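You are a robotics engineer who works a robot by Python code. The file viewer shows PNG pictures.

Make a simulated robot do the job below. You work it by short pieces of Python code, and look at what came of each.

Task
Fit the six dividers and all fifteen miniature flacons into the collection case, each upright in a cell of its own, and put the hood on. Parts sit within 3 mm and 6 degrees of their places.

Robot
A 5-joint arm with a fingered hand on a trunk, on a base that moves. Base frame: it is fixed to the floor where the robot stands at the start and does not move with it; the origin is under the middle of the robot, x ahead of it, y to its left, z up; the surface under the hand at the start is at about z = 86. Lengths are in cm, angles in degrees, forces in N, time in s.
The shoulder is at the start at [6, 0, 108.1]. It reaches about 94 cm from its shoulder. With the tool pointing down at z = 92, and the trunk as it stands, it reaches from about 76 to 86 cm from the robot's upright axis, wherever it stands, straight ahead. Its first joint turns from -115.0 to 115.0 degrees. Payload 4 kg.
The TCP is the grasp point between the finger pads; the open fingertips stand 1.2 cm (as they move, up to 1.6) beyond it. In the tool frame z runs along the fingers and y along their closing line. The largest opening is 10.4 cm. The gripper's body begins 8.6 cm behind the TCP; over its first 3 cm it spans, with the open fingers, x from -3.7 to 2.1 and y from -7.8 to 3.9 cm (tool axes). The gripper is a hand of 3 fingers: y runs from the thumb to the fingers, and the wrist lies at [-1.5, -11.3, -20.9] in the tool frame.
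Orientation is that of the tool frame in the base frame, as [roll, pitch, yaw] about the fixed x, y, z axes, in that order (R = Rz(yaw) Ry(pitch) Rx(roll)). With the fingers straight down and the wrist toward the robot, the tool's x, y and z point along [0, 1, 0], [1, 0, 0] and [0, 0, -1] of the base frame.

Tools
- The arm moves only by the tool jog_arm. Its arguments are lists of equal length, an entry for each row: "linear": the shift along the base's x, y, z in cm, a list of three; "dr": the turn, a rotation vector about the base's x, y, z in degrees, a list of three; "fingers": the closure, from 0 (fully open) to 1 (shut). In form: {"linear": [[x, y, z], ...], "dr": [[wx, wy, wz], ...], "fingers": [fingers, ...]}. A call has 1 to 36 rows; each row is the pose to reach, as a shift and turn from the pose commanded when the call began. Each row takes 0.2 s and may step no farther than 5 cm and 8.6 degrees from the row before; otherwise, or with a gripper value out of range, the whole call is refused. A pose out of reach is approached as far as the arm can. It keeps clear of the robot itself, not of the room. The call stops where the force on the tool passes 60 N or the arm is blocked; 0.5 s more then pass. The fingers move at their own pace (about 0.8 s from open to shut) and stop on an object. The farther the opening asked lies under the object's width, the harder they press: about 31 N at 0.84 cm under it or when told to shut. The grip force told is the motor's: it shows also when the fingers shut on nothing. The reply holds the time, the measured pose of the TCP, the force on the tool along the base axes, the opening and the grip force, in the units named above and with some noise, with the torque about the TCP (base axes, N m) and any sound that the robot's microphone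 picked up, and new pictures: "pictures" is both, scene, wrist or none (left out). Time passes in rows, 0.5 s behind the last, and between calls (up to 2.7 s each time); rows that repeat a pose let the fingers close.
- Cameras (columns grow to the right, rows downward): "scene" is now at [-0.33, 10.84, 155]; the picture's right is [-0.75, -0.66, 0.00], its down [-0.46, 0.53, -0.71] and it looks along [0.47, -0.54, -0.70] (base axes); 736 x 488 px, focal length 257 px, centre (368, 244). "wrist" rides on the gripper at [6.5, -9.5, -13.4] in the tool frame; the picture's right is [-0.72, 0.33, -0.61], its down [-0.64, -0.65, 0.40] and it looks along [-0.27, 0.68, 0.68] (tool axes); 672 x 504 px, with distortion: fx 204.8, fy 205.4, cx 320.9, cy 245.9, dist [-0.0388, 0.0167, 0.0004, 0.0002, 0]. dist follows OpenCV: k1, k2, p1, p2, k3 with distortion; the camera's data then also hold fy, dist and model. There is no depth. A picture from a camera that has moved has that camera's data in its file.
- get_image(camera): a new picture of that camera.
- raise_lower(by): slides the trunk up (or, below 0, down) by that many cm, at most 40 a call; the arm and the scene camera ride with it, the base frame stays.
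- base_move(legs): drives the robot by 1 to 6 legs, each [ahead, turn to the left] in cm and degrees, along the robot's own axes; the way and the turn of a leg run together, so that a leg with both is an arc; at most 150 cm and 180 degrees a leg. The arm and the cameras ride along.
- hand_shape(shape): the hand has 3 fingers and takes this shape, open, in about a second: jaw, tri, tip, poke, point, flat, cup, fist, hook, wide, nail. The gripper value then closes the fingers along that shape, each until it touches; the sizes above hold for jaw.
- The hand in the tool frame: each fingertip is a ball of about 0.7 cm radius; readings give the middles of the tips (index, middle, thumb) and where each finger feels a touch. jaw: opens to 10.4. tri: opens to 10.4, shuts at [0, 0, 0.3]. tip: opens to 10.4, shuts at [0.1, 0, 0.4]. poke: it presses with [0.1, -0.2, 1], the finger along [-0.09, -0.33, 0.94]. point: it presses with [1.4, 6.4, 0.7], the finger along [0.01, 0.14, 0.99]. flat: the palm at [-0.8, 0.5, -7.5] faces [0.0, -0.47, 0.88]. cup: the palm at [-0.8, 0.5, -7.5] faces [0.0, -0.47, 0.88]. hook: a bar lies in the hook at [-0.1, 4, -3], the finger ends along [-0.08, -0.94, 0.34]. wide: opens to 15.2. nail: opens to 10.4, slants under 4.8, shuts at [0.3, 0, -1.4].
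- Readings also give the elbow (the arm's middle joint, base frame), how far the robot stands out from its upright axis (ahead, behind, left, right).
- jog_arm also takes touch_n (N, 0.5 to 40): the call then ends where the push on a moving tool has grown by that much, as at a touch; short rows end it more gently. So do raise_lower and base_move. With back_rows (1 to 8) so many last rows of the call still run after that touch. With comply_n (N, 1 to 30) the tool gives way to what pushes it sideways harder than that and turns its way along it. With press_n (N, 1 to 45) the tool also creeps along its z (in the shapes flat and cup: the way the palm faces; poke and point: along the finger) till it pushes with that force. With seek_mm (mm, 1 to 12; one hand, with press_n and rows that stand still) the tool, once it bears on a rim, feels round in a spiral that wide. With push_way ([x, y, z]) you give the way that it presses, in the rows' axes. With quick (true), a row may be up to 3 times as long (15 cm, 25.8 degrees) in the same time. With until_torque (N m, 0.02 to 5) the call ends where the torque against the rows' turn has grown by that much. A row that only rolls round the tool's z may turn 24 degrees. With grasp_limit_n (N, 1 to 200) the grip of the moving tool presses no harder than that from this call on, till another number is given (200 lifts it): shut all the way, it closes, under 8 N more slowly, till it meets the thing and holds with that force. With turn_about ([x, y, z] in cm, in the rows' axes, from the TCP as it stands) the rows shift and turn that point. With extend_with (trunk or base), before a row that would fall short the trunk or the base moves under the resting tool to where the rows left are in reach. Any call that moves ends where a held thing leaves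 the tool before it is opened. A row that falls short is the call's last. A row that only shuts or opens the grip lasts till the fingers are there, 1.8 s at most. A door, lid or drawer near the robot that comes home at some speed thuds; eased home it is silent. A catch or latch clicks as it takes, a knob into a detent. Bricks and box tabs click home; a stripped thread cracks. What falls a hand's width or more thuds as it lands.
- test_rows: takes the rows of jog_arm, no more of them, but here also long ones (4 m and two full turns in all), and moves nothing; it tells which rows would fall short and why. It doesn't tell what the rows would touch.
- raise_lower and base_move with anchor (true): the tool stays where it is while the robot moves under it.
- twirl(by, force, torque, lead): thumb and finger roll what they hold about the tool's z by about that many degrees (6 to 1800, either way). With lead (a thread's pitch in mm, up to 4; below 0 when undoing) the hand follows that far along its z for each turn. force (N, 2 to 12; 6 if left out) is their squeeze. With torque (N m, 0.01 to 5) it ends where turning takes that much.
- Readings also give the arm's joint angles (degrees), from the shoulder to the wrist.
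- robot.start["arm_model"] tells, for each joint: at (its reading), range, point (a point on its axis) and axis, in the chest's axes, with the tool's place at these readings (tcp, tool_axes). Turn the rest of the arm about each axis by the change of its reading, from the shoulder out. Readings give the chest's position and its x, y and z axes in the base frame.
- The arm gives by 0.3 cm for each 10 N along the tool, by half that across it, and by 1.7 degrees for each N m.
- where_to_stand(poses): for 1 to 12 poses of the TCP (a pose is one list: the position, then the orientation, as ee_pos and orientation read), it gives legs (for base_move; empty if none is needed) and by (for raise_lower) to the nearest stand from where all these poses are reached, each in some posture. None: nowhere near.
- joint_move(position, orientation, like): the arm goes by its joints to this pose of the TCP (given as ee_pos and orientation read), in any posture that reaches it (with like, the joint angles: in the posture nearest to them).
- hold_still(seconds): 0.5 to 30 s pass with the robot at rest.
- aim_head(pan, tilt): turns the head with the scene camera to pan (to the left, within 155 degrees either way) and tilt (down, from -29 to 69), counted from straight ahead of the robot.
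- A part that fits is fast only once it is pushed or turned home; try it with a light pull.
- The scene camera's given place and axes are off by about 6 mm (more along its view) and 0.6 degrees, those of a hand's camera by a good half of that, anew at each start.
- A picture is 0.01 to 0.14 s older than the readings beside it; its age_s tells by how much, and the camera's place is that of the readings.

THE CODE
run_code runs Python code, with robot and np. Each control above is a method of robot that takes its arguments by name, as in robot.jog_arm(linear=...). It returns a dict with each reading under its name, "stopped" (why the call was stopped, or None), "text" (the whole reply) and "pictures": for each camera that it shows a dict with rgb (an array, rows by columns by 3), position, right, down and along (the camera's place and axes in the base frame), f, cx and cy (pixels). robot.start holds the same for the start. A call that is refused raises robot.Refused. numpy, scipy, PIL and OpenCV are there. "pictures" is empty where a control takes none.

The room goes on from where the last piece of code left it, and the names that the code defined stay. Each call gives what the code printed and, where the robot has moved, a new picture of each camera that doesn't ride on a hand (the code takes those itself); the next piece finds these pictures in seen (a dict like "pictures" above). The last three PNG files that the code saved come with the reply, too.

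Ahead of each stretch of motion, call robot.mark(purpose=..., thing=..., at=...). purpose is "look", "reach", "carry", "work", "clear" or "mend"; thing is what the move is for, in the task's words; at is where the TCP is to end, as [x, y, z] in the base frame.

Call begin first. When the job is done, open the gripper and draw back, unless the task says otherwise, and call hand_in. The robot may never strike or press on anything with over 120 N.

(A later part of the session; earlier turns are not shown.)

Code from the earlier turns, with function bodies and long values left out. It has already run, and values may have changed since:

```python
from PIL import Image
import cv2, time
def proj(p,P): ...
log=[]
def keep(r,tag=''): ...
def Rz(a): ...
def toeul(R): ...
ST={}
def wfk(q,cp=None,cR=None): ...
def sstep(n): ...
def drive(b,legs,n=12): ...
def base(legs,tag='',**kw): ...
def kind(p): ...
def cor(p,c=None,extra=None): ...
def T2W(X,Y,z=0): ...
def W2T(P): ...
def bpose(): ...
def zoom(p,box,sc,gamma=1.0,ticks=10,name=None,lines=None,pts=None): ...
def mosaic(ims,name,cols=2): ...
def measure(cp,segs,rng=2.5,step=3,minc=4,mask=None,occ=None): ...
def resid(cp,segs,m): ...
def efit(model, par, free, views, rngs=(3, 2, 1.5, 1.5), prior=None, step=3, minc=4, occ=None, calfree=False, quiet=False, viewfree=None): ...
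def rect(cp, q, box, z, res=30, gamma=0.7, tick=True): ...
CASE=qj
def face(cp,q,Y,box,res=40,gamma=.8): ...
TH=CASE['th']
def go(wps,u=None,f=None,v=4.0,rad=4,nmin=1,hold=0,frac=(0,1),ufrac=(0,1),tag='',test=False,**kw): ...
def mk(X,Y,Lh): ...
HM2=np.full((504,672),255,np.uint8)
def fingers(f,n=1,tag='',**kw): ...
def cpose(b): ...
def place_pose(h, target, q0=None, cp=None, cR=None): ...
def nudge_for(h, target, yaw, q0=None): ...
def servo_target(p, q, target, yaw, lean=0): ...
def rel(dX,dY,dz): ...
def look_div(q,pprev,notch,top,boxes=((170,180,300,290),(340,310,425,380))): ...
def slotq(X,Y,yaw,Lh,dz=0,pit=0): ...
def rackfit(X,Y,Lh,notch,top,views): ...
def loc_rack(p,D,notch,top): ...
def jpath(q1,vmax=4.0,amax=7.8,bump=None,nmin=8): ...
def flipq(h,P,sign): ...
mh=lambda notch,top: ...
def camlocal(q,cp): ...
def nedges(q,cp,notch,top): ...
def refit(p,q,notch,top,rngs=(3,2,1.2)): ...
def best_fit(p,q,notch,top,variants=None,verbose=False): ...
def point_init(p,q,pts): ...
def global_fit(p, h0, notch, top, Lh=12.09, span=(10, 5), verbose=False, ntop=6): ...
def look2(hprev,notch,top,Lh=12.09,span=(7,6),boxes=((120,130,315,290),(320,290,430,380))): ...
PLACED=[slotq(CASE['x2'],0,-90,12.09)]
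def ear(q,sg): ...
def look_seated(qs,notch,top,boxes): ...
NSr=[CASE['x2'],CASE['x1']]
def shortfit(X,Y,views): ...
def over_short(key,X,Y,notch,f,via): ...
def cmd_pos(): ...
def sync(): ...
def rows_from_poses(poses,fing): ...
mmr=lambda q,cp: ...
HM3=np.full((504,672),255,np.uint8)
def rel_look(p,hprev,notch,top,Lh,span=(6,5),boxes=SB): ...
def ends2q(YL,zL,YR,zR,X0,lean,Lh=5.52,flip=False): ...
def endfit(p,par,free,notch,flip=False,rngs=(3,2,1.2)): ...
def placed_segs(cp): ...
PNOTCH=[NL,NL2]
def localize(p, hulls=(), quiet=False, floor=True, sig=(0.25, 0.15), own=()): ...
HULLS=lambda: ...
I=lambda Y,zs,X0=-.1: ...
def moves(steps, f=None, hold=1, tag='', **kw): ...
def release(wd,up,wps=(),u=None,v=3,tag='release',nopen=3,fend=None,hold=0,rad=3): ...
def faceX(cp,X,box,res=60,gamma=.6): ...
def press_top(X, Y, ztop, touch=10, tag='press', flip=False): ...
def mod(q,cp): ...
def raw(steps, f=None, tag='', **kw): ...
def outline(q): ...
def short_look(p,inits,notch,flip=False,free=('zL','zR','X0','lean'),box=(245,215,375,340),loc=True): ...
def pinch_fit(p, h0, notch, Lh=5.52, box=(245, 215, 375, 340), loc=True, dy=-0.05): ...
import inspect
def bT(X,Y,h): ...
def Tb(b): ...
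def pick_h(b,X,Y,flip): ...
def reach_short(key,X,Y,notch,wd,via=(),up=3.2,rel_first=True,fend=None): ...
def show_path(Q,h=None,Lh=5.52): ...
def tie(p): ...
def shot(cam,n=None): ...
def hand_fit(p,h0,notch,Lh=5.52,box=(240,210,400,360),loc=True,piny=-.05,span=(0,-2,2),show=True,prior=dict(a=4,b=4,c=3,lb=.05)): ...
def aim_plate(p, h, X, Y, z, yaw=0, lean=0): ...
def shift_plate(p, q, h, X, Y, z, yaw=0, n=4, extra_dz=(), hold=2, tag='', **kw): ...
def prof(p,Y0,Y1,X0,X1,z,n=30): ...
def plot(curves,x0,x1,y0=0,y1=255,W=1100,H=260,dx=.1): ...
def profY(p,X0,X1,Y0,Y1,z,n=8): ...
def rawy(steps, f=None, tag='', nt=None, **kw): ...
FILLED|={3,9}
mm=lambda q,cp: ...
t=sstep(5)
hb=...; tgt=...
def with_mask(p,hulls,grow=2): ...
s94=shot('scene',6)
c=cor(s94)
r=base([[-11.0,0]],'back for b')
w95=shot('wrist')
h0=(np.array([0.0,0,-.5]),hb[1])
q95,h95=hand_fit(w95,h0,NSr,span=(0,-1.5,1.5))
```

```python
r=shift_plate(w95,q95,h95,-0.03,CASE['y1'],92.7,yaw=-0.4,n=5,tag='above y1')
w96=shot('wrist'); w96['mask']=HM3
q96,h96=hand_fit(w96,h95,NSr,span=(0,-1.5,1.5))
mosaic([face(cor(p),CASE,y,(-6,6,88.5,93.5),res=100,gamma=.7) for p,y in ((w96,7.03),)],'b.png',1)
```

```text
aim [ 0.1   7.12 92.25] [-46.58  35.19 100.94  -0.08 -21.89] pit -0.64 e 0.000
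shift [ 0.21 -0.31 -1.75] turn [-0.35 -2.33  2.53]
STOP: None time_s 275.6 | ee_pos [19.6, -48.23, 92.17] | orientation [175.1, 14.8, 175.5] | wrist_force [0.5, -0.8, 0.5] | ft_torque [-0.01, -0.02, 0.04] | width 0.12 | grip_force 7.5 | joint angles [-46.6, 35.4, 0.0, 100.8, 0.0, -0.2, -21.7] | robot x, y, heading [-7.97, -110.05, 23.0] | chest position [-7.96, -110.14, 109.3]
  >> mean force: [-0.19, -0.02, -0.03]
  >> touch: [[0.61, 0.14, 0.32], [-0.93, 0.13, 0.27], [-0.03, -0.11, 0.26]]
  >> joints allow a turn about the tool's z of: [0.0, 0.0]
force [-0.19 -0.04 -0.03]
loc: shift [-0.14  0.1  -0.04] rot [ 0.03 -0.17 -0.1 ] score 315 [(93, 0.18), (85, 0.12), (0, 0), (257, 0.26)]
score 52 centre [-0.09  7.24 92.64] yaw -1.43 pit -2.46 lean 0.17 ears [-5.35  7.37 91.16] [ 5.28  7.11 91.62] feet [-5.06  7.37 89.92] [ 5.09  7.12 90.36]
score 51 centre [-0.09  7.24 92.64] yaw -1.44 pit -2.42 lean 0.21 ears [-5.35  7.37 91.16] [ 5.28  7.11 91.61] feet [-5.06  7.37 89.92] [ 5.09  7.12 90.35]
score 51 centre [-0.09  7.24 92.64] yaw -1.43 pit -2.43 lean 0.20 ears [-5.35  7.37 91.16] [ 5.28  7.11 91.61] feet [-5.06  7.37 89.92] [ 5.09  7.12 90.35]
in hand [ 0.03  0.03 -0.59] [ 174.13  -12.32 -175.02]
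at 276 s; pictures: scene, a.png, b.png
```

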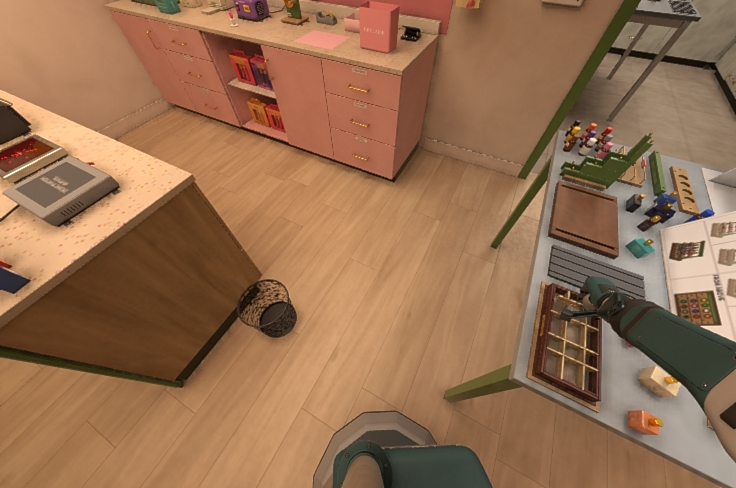

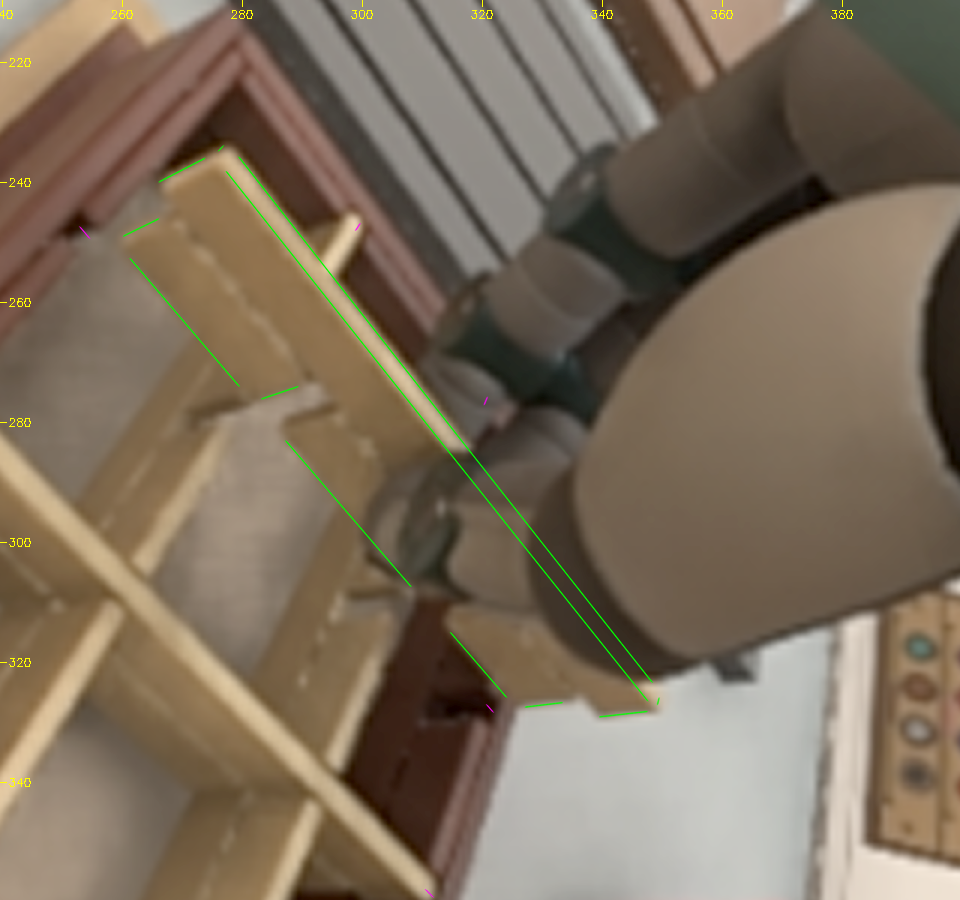

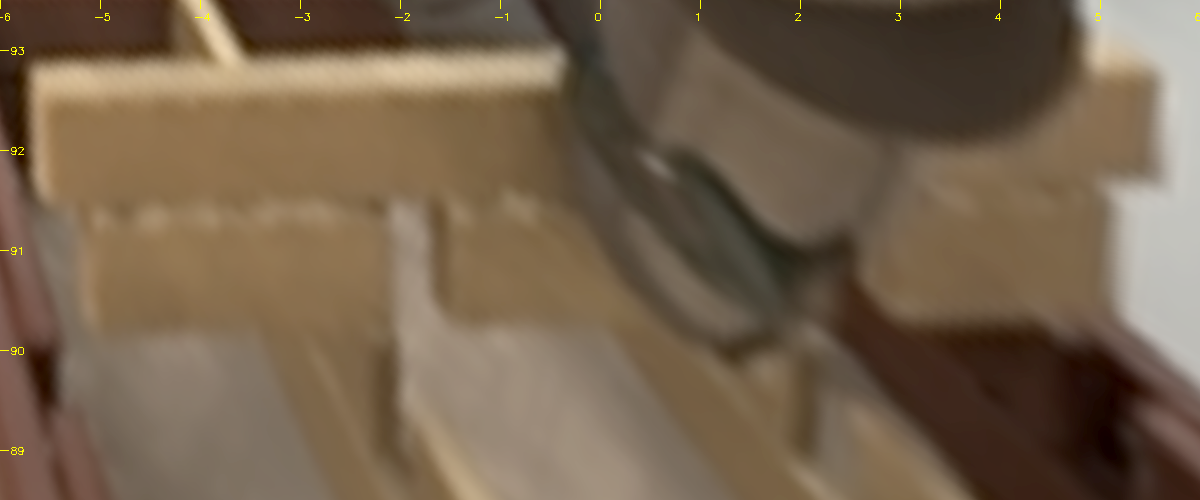

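```python
robot.mark(purpose='work',thing='short divider, into its slots',at=T2W(.1,7.2,89.0).round(1).tolist())
r=rawy([(0,0.01,-z,0) for z in (0.15,0.42,0.75,1.08,1.35,1.55)]+[(0.04,0.01,-1.7,0),(0.075,0.01,-1.8,0)]+[(0.08,0.01,-1.82,0)]*3,tag='b level',touch_n=4)
w97=shot('wrist'); w97['mask']=HM3
q97,h97=hand_fit(w97,h96,NSr,span=(0,-1.5,1.5,3))
mosaic([face(cor(p),CASE,y,(-6,6,87.5,92),res=100,gamma=.7) for p,y in ((w97,7.03),)],'b.png',1)
```

```text
STOP: None time_s 278.0 | ee_pos [19.67, -48.36, 90.28] | orientation [175.1, 14.8, 175.5] | wrist_force [-0.9, 0.6, 0.6] | ft_torque [-0.02, 0.03, 0.02] | width 0.13 | grip_force 7.7 | joint angles [-46.6, 37.4, 0.0, 100.9, 0.0, -2.3, -21.7] | robot x, y, heading [-7.97, -110.05, 23.0] | chest position [-7.96, -110.15, 109.3]
  >> mean force: [0.6, -0.11, 0.4]
  >> touch: [[0.61, 0.22, 0.27], [-1.08, 0.12, 0.31], [0.01, -0.25, 0.24]]
  >> joints allow a turn about the tool's z of: [0.0, 0.0]
force [ 0.61 -0.04  0.4 ]
loc: shift [-0.06  0.01 -0.15] rot [-0.01 -0.1  -0.19] score 288 [(79, 0.14), (38, 0.16), (0, 0), (261, 0.21)]
score 42 centre [ 0.11  7.26 90.8 ] yaw -0.98 pit -1.22 lean -0.43 ears [-5.18  7.34 89.44] [ 5.46  7.16 89.66] feet [-4.91  7.33 88.19] [ 5.25  7.15 88.41]
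score 42 centre [ 0.12  7.26 90.8 ] yaw -0.93 pit -1.15 lean -0.40 ears [-5.18  7.33 89.44] [ 5.46  7.16 89.66] feet [-4.91  7.32 88.2 ] [ 5.24  7.16 88.4 ]
score 41 centre [ 0.12  7.26 90.8 ] yaw -0.92 pit -1.12 lean -0.39 ears [-5.18  7.33 89.44] [ 5.46  7.16 89.65] feet [-4.91  7.32 88.2 ] [ 5.24  7.16 88.4 ]
in hand [-0.02  0.04 -0.6 ] [ 173.67  -13.47 -175.54]
at 278 s; pictures: scene, a.png, b.png
```

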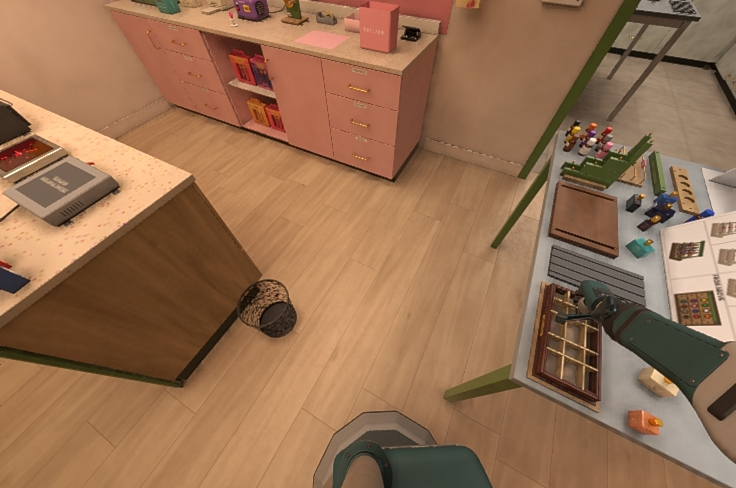

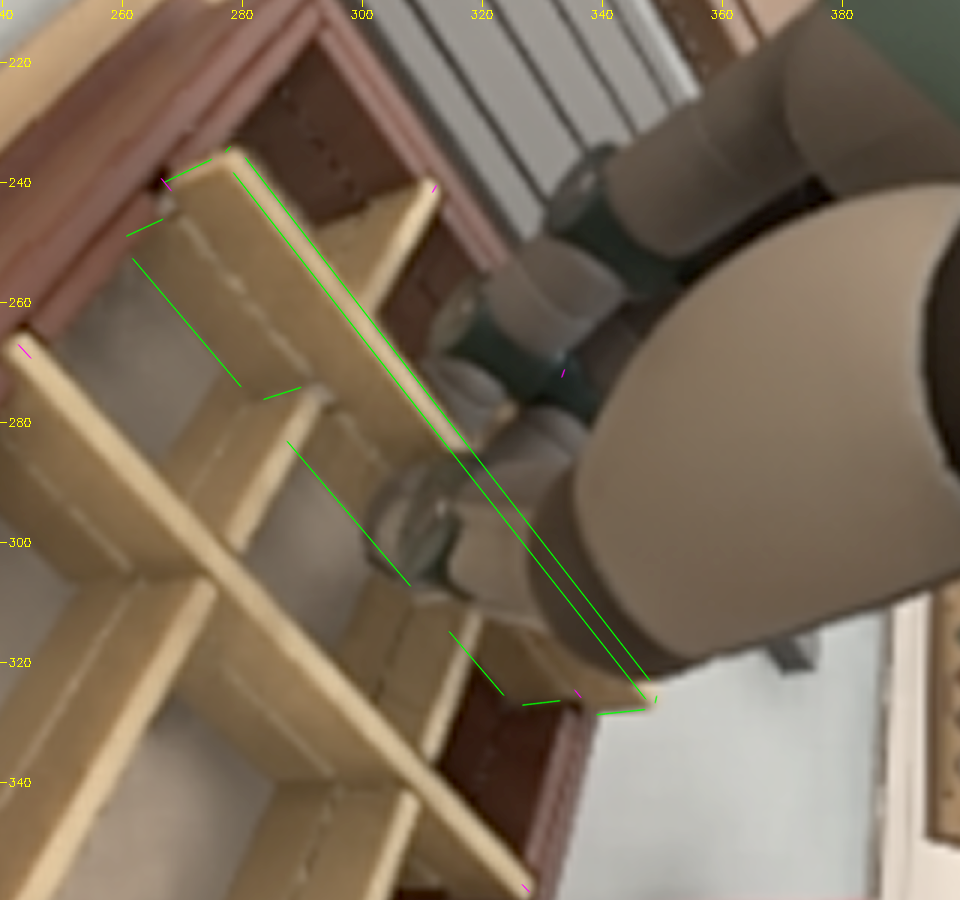

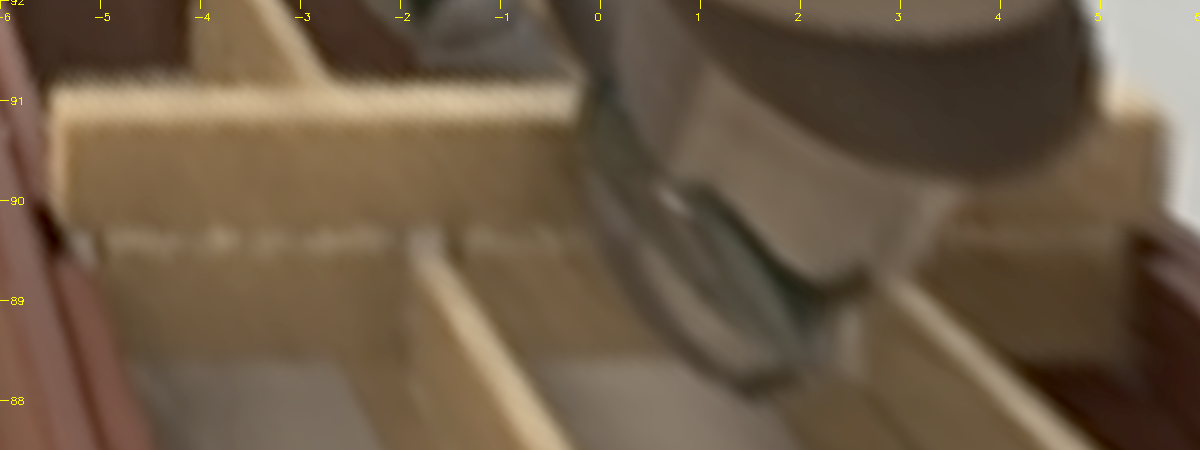

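```python
dx,dy,yw=-0.15,-0.05,0.5
r=rawy([(0,0,0.08,0),(dx*.6,dy*.6,0.12,yw*.6),(dx,dy,0.1,yw)]+[(dx,dy,-z,yw) for z in (0.02,0.13,0.22,0.25,0.25,0.25)],tag='b in',touch_n=4)
w98=shot('wrist'); w98['mask']=HM3
q98,h98=hand_fit(w98,h97,NSr,span=(0,-1.5,1.5),show=False)
mosaic([face(cor(p),CASE,y,(-6,6,87.5,92),res=100,gamma=.7) for p,y in ((w97,7.03),(w98,7.03),)],'b.png',1)
```

```text
STOP: None time_s 280.0 | ee_pos [19.42, -48.12, 90.15] | orientation [174.9, 15.3, 176.1] | wrist_force [0.8, -0.3, 0.3] | ft_torque [0.04, 0.02, 0.02] | width 0.01 | grip_force 7.8 | joint angles [-46.7, 37.5, 0.0, 101.3, 0.0, -3.1, -22.2] | robot x, y, heading [-7.97, -110.05, 23.0] | chest position [-7.96, -110.15, 109.3]
  >> mean force: [0.16, 0.13, 0.18]
  >> touch: [[0.51, 0.21, 0.25], [-1.11, 0.13, 0.37], [-0.14, -0.21, 0.34]]
  >> joints allow a turn about the tool's z of: [0.0, 0.0]
force [0.14 0.15 0.18]
loc: shift [-0.07  0.07 -0.23] rot [-0.04 -0.21 -0.09] score 290 [(75, 0.12), (31, 0.21), (0, 0), (260, 0.2)]
score 40 centre [-0.06  7.22 90.53] yaw -0.41 pit -1.17 lean 0.14 ears [-5.35  7.27 89.17] [ 5.29  7.19 89.39] feet [-5.09  7.27 87.93] [ 5.07  7.19 88.13]
score 39 centre [-0.06  7.22 90.53] yaw -0.39 pit -1.16 lean 0.16 ears [-5.35  7.26 89.17] [ 5.28  7.19 89.39] feet [-5.09  7.26 87.93] [ 5.07  7.2  88.14]
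score 39 centre [-0.06  7.22 90.54] yaw -0.39 pit -1.23 lean 0.11 ears [-5.35  7.26 89.17] [ 5.29  7.19 89.4 ] feet [-5.09  7.26 87.93] [ 5.07  7.19 88.15]
in hand [-0.04  0.03 -0.56] [ 174.    -13.93 -175.51]
at 280 s; pictures: scene, b.png
```

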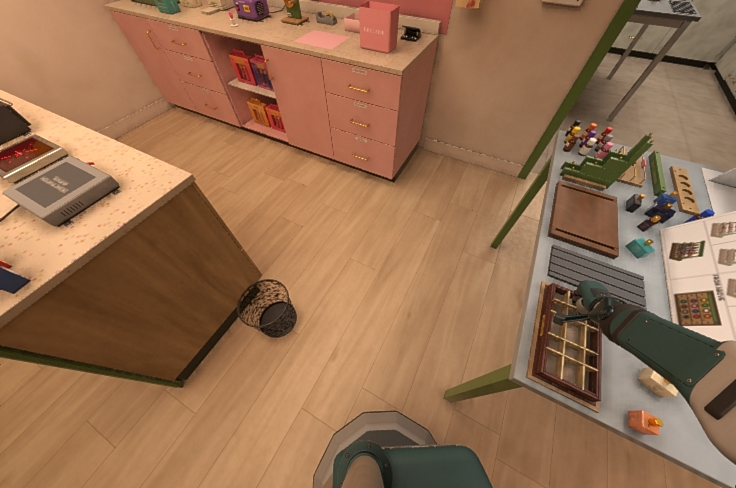

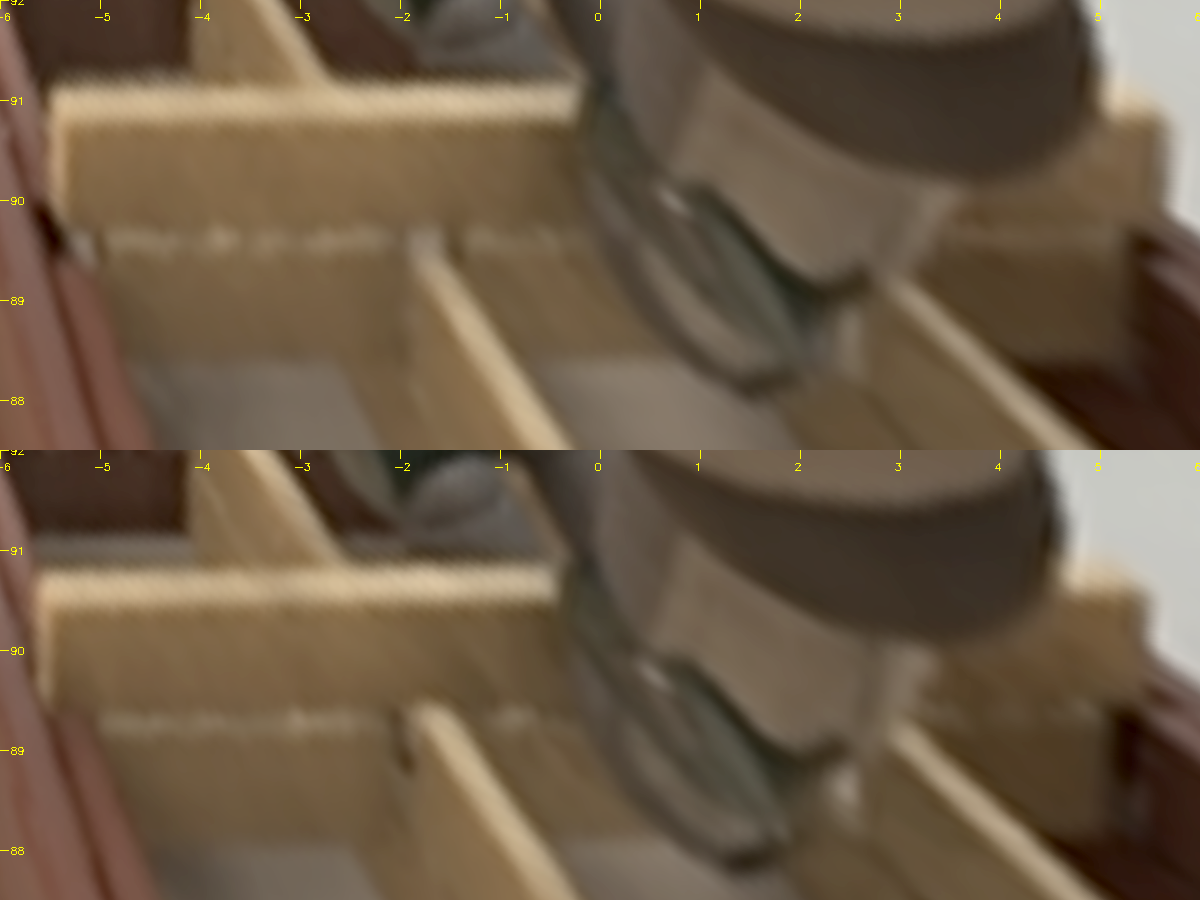

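```python
r=rawy([(min(.04,z*.06),0.0,-z,0) for z in (0.1,0.24,0.42,0.6,0.76,0.88,0.98,1.05)],tag='b home',touch_n=4)
w99=shot('wrist'); w99['mask']=HM3
q99,h99=hand_fit(w99,h98,NSr,span=(0,-1.5,1.5),show=False)
mosaic([face(cor(p),CASE,y,(-6,6,86.5,91),res=100,gamma=.7) for p,y in ((w99,7.03),)],'b.png',1)
```

```text
STOP: None time_s 281.8 | ee_pos [19.56, -48.43, 89.23] | orientation [174.9, 15.3, 176.0] | wrist_force [-1.5, 0.1, -0.2] | ft_torque [-0.01, -0.01, 0.0] | width 0.02 | grip_force 8.3 | joint angles [-46.6, 38.6, 0.0, 101.3, 0.0, -4.2, -22.3] | robot x, y, heading [-7.97, -110.05, 23.0] | chest position [-7.96, -110.15, 109.3]
  >> touch: [[0.56, 0.21, 0.31], [-1.09, 0.13, 0.41], [-0.13, -0.17, 0.29]]
  >> joints allow a turn about the tool's z of: [0.0, 0.0]
force [-1.5  -0.08 -0.2 ]
loc: shift [-0.06  0.04 -0.21] rot [ 0.05 -0.21 -0.09] score 250 [(78, 0.13), (26, 0.27), (0, 0), (257, 0.3)]
score 36 centre [ 0.11  7.24 89.56] yaw -0.56 pit -1.03 lean -1.15 ears [-5.18  7.27 88.21] [ 5.45  7.16 88.4 ] feet [-4.92  7.24 86.97] [ 5.24  7.14 87.15]
score 36 centre [ 0.11  7.24 89.56] yaw -0.53 pit -1.00 lean -1.18 ears [-5.18  7.26 88.22] [ 5.45  7.17 88.4 ] feet [-4.92  7.23 86.97] [ 5.24  7.14 87.15]
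score 35 centre [ 0.09  7.24 89.57] yaw -0.41 pit -0.98 lean -1.01 ears [-5.2   7.25 88.23] [ 5.44  7.18 88.41] feet [-4.94  7.23 86.98] [ 5.22  7.16 87.15]
in hand [-0.11  0.05 -0.55] [ 172.63  -14.14 -175.29]
at 282 s; pictures: scene, b.png
```

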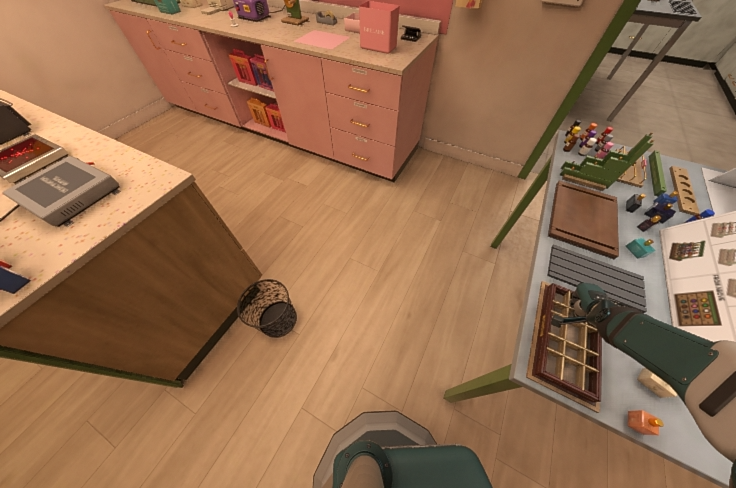

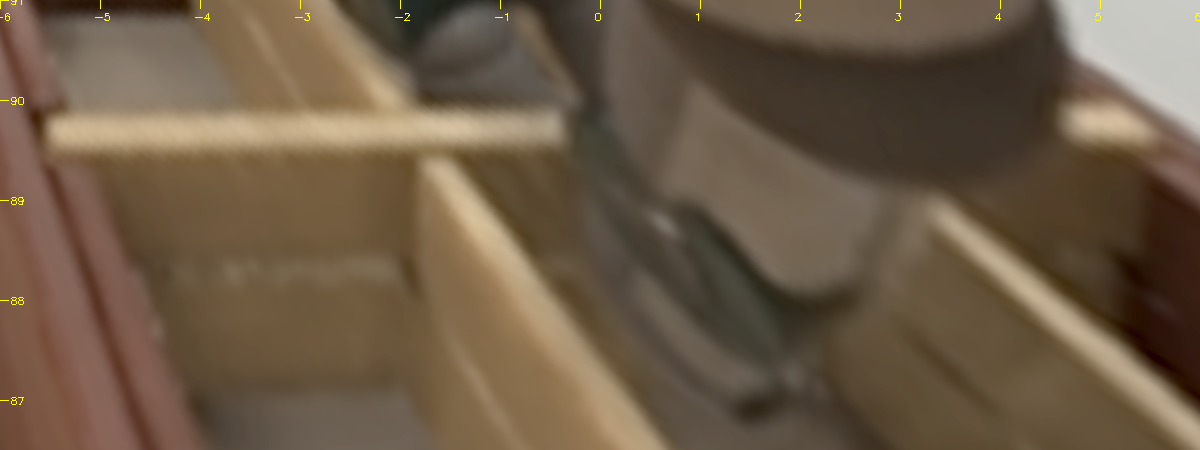

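```python
PLACED.append(slotq(0.0,CASE['y1'],0,5.52)); PNOTCH.append(NSr); FILLED|={0,6}
robot.mark(purpose='clear',thing='short divider',at=(ST['p']+[0,0,9]).round(1).tolist())
r=release(1.25,9.0,u=(0,0,1),v=3,tag='release b',hold=2)
w100=shot('wrist'); localize(w100); s100=shot('scene',8)
Image.fromarray(rect(cor(w100),CASE,(-7,7,-6,14),89.56,res=50,gamma=.6)).save('b.png')
Image.fromarray(w100['rgb']).save('w.png')
```

```text
Traceback (most recent call last):
  File "code168", line 3, in <module>
    r=release(1.25,9.0,u=(0,0,1),v=3,tag='release b',hold=2)
  File "code82", line 10, in release
    r=jog(po,ff,tag); CL['f']=ff[-1]; return r
  File "code6", line 25, in jog
    r=robot.jog_arm(**rows_from_poses(poses,fing),**kw); upd(r); keep(r,tag); brief(r); return r
Refused: row 7 steps farther than a row can; nothing moved
at 282 s; pictures: scene
```

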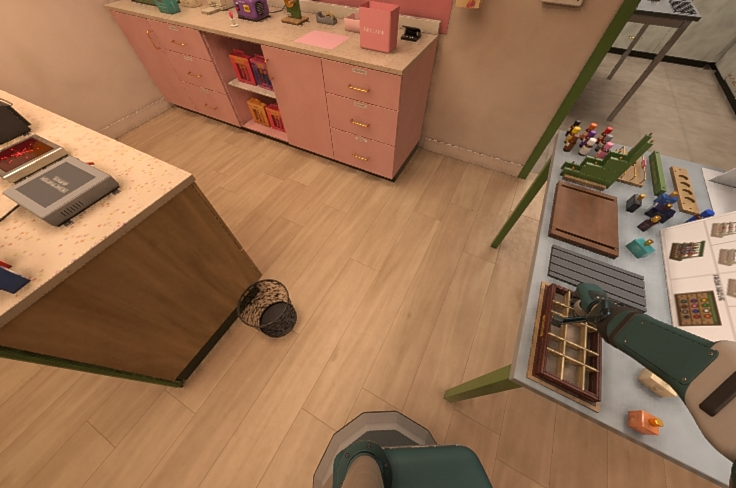

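```python
print([(t,i) for i,(t,r) in enumerate(log) if r.get('pictures',{}).get('scene')][:60])
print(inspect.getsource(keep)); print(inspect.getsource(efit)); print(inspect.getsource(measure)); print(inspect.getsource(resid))
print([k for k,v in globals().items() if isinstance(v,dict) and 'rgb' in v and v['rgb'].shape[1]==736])
zoom(s94,(570,320,650,450),8,.8,10,'a.png');
```

```text
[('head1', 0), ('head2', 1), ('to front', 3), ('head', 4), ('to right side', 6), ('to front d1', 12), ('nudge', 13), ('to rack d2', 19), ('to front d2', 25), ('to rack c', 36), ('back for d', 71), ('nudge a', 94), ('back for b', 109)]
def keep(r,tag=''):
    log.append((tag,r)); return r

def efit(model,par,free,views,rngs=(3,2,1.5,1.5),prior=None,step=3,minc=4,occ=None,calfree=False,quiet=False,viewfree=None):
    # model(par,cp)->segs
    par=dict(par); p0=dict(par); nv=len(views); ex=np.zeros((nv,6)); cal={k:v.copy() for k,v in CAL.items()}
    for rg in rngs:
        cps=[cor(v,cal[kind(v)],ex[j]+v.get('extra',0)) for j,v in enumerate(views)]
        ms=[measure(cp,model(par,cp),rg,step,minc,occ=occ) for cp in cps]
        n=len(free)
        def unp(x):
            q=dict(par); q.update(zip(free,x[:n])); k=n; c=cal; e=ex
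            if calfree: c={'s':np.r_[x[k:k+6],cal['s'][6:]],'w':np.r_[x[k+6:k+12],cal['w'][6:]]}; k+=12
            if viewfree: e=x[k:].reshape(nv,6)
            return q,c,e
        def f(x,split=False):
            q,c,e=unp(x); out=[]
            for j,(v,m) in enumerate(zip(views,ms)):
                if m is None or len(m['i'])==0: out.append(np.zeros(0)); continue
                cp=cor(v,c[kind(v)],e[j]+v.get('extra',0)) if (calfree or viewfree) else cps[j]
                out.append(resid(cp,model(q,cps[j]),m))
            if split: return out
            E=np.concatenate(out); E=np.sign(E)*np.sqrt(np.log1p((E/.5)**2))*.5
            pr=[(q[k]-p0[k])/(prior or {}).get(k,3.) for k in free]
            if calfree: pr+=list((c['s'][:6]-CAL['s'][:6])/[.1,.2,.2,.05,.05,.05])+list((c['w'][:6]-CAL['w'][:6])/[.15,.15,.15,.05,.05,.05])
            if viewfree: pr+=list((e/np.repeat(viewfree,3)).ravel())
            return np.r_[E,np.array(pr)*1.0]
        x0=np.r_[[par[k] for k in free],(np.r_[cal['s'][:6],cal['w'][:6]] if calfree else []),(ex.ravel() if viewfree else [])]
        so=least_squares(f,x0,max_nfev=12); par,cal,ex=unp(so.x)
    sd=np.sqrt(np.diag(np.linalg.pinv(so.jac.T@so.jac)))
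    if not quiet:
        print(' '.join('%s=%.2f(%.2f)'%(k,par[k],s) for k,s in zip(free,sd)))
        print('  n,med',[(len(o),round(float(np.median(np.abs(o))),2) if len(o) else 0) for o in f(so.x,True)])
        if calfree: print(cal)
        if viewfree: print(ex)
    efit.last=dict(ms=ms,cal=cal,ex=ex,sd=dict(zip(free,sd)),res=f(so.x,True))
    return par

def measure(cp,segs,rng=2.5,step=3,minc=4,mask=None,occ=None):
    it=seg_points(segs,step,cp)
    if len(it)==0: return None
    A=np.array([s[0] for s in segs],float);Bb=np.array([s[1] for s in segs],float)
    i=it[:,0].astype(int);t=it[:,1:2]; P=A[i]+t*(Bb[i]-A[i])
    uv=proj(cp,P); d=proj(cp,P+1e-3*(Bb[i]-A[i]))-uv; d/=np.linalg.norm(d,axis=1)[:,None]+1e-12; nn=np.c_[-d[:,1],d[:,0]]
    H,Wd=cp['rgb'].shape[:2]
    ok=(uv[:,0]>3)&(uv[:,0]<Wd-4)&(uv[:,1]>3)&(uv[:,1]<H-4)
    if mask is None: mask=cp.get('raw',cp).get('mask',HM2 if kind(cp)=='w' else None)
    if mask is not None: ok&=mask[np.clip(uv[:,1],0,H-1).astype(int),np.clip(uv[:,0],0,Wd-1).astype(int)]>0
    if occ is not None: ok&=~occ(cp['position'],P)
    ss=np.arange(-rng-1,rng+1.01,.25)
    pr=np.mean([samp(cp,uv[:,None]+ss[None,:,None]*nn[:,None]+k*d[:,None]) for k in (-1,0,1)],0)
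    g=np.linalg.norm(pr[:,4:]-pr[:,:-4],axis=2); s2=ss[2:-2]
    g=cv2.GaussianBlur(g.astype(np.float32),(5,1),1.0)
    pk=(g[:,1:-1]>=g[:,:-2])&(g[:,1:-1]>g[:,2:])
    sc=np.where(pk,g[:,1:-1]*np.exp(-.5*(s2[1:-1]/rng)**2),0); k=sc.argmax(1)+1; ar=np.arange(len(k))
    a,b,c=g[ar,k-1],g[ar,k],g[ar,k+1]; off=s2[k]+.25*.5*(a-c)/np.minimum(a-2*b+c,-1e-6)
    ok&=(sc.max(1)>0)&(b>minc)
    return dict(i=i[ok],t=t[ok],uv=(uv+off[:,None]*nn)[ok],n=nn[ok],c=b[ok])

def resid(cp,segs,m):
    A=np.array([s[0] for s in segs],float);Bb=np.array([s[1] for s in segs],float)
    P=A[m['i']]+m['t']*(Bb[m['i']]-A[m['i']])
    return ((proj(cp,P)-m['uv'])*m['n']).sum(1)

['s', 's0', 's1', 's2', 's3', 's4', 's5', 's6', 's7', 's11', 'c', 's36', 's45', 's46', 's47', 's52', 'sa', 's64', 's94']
at 282 s; pictures: a.png
```

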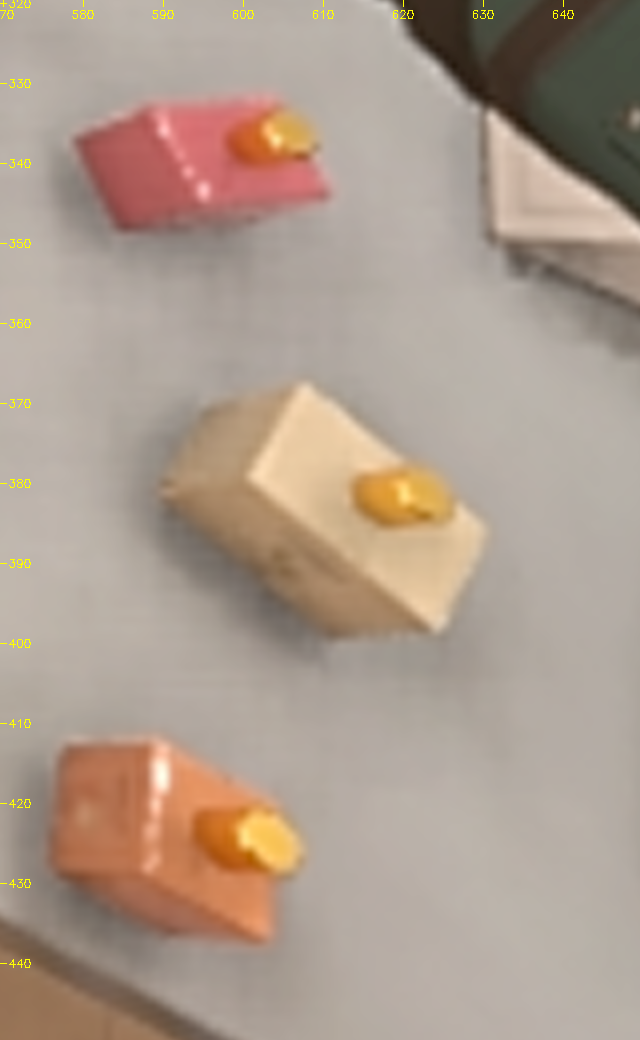

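```python
SV={k:globals()[k] for k in ['s0','s1','s2','s3','s4','s5','s6','s7','s11','s36','s45','s46','s47','s52','s64','s94']}
for i,(t,r) in enumerate(log):
    if r.get('pictures',{}).get('scene'): SV['L%d'%i]=r['pictures']['scene']
for k,p in SV.items(): print(k,W2T(p['position']).round(1),np.round(Rz(-TH)@p['along'],2))
mosaic([SV[k]['rgb'] for k in ('s0','s1','s2','s3','s4','s5','s6','s11')],'a.png',2)
```

```text
s0 [-26.6  63.5 155. ] [ 0.53 -0.48 -0.7 ]
s1 [-37.1  61.7 154.9] [-0.33 -0.62 -0.71]
s2 [-25.9  70.1 153.1] [ 0.53  0.06 -0.85]
s3 [-25.9  70.1 153.1] [ 0.53  0.06 -0.85]
s4 [-28.1   9.8 153.5] [ 0.57 -0.   -0.82]
s5 [-28.1   9.8 132.8] [ 0.57 -0.   -0.82]
s6 [ -2.2 -28.  132.8] [ 0.03  0.57 -0.82]
s7 [ -2.2 -28.  132.8] [ 0.03  0.57 -0.82]
s11 [-27.8  10.  132.8] [ 0.57  0.04 -0.82]
s36 [-21.1 -29.7 154.7] [-0.27  0.51 -0.82]
s45 [-21.  -29.6 154.7] [-0.27  0.51 -0.82]
s46 [-21.1 -29.7 154.7] [-0.27  0.51 -0.82]
s47 [-21.1 -29.6 154.6] [-0.27  0.51 -0.82]
s52 [-21.1 -29.6 154.6] [-0.27  0.51 -0.82]
s64 [-32.1 -35.9 154.6] [-0.27  0.51 -0.82]
s94 [-27.4 -33.2 154.7] [-0.27  0.51 -0.82]
L0 [-37.1  61.7 154.9] [-0.33 -0.62 -0.71]
L1 [-25.9  70.1 153.1] [ 0.53  0.06 -0.85]
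L3 [-35.4   2.7 153.1] [ 0.01 -0.53 -0.85]
L4 [-28.1   9.8 153.5] [ 0.57 -0.   -0.82]
L6 [ -2.2 -28.  132.8] [ 0.03  0.57 -0.82]
L12 [-28.2  13.7 132.8] [ 0.57  0.04 -0.82]
L13 [-27.8  10.  132.8] [ 0.57  0.04 -0.82]
L19 [-17.4 -23.5 132.8] [ 0.01  0.57 -0.82]
L25 [-23.9  19.5 154.6] [ 0.57  0.   -0.82]
L36 [-21.1 -29.6 154.6] [-0.27  0.51 -0.82]
L71 [-32.2 -36.  154.6] [-0.27  0.51 -0.82]
L94 [-27.3 -33.2 154.7] [-0.27  0.51 -0.82]
L109 [-37.3 -38.9 154.6] [-0.27  0.51 -0.82]
at 282 s; pictures: a.png
```

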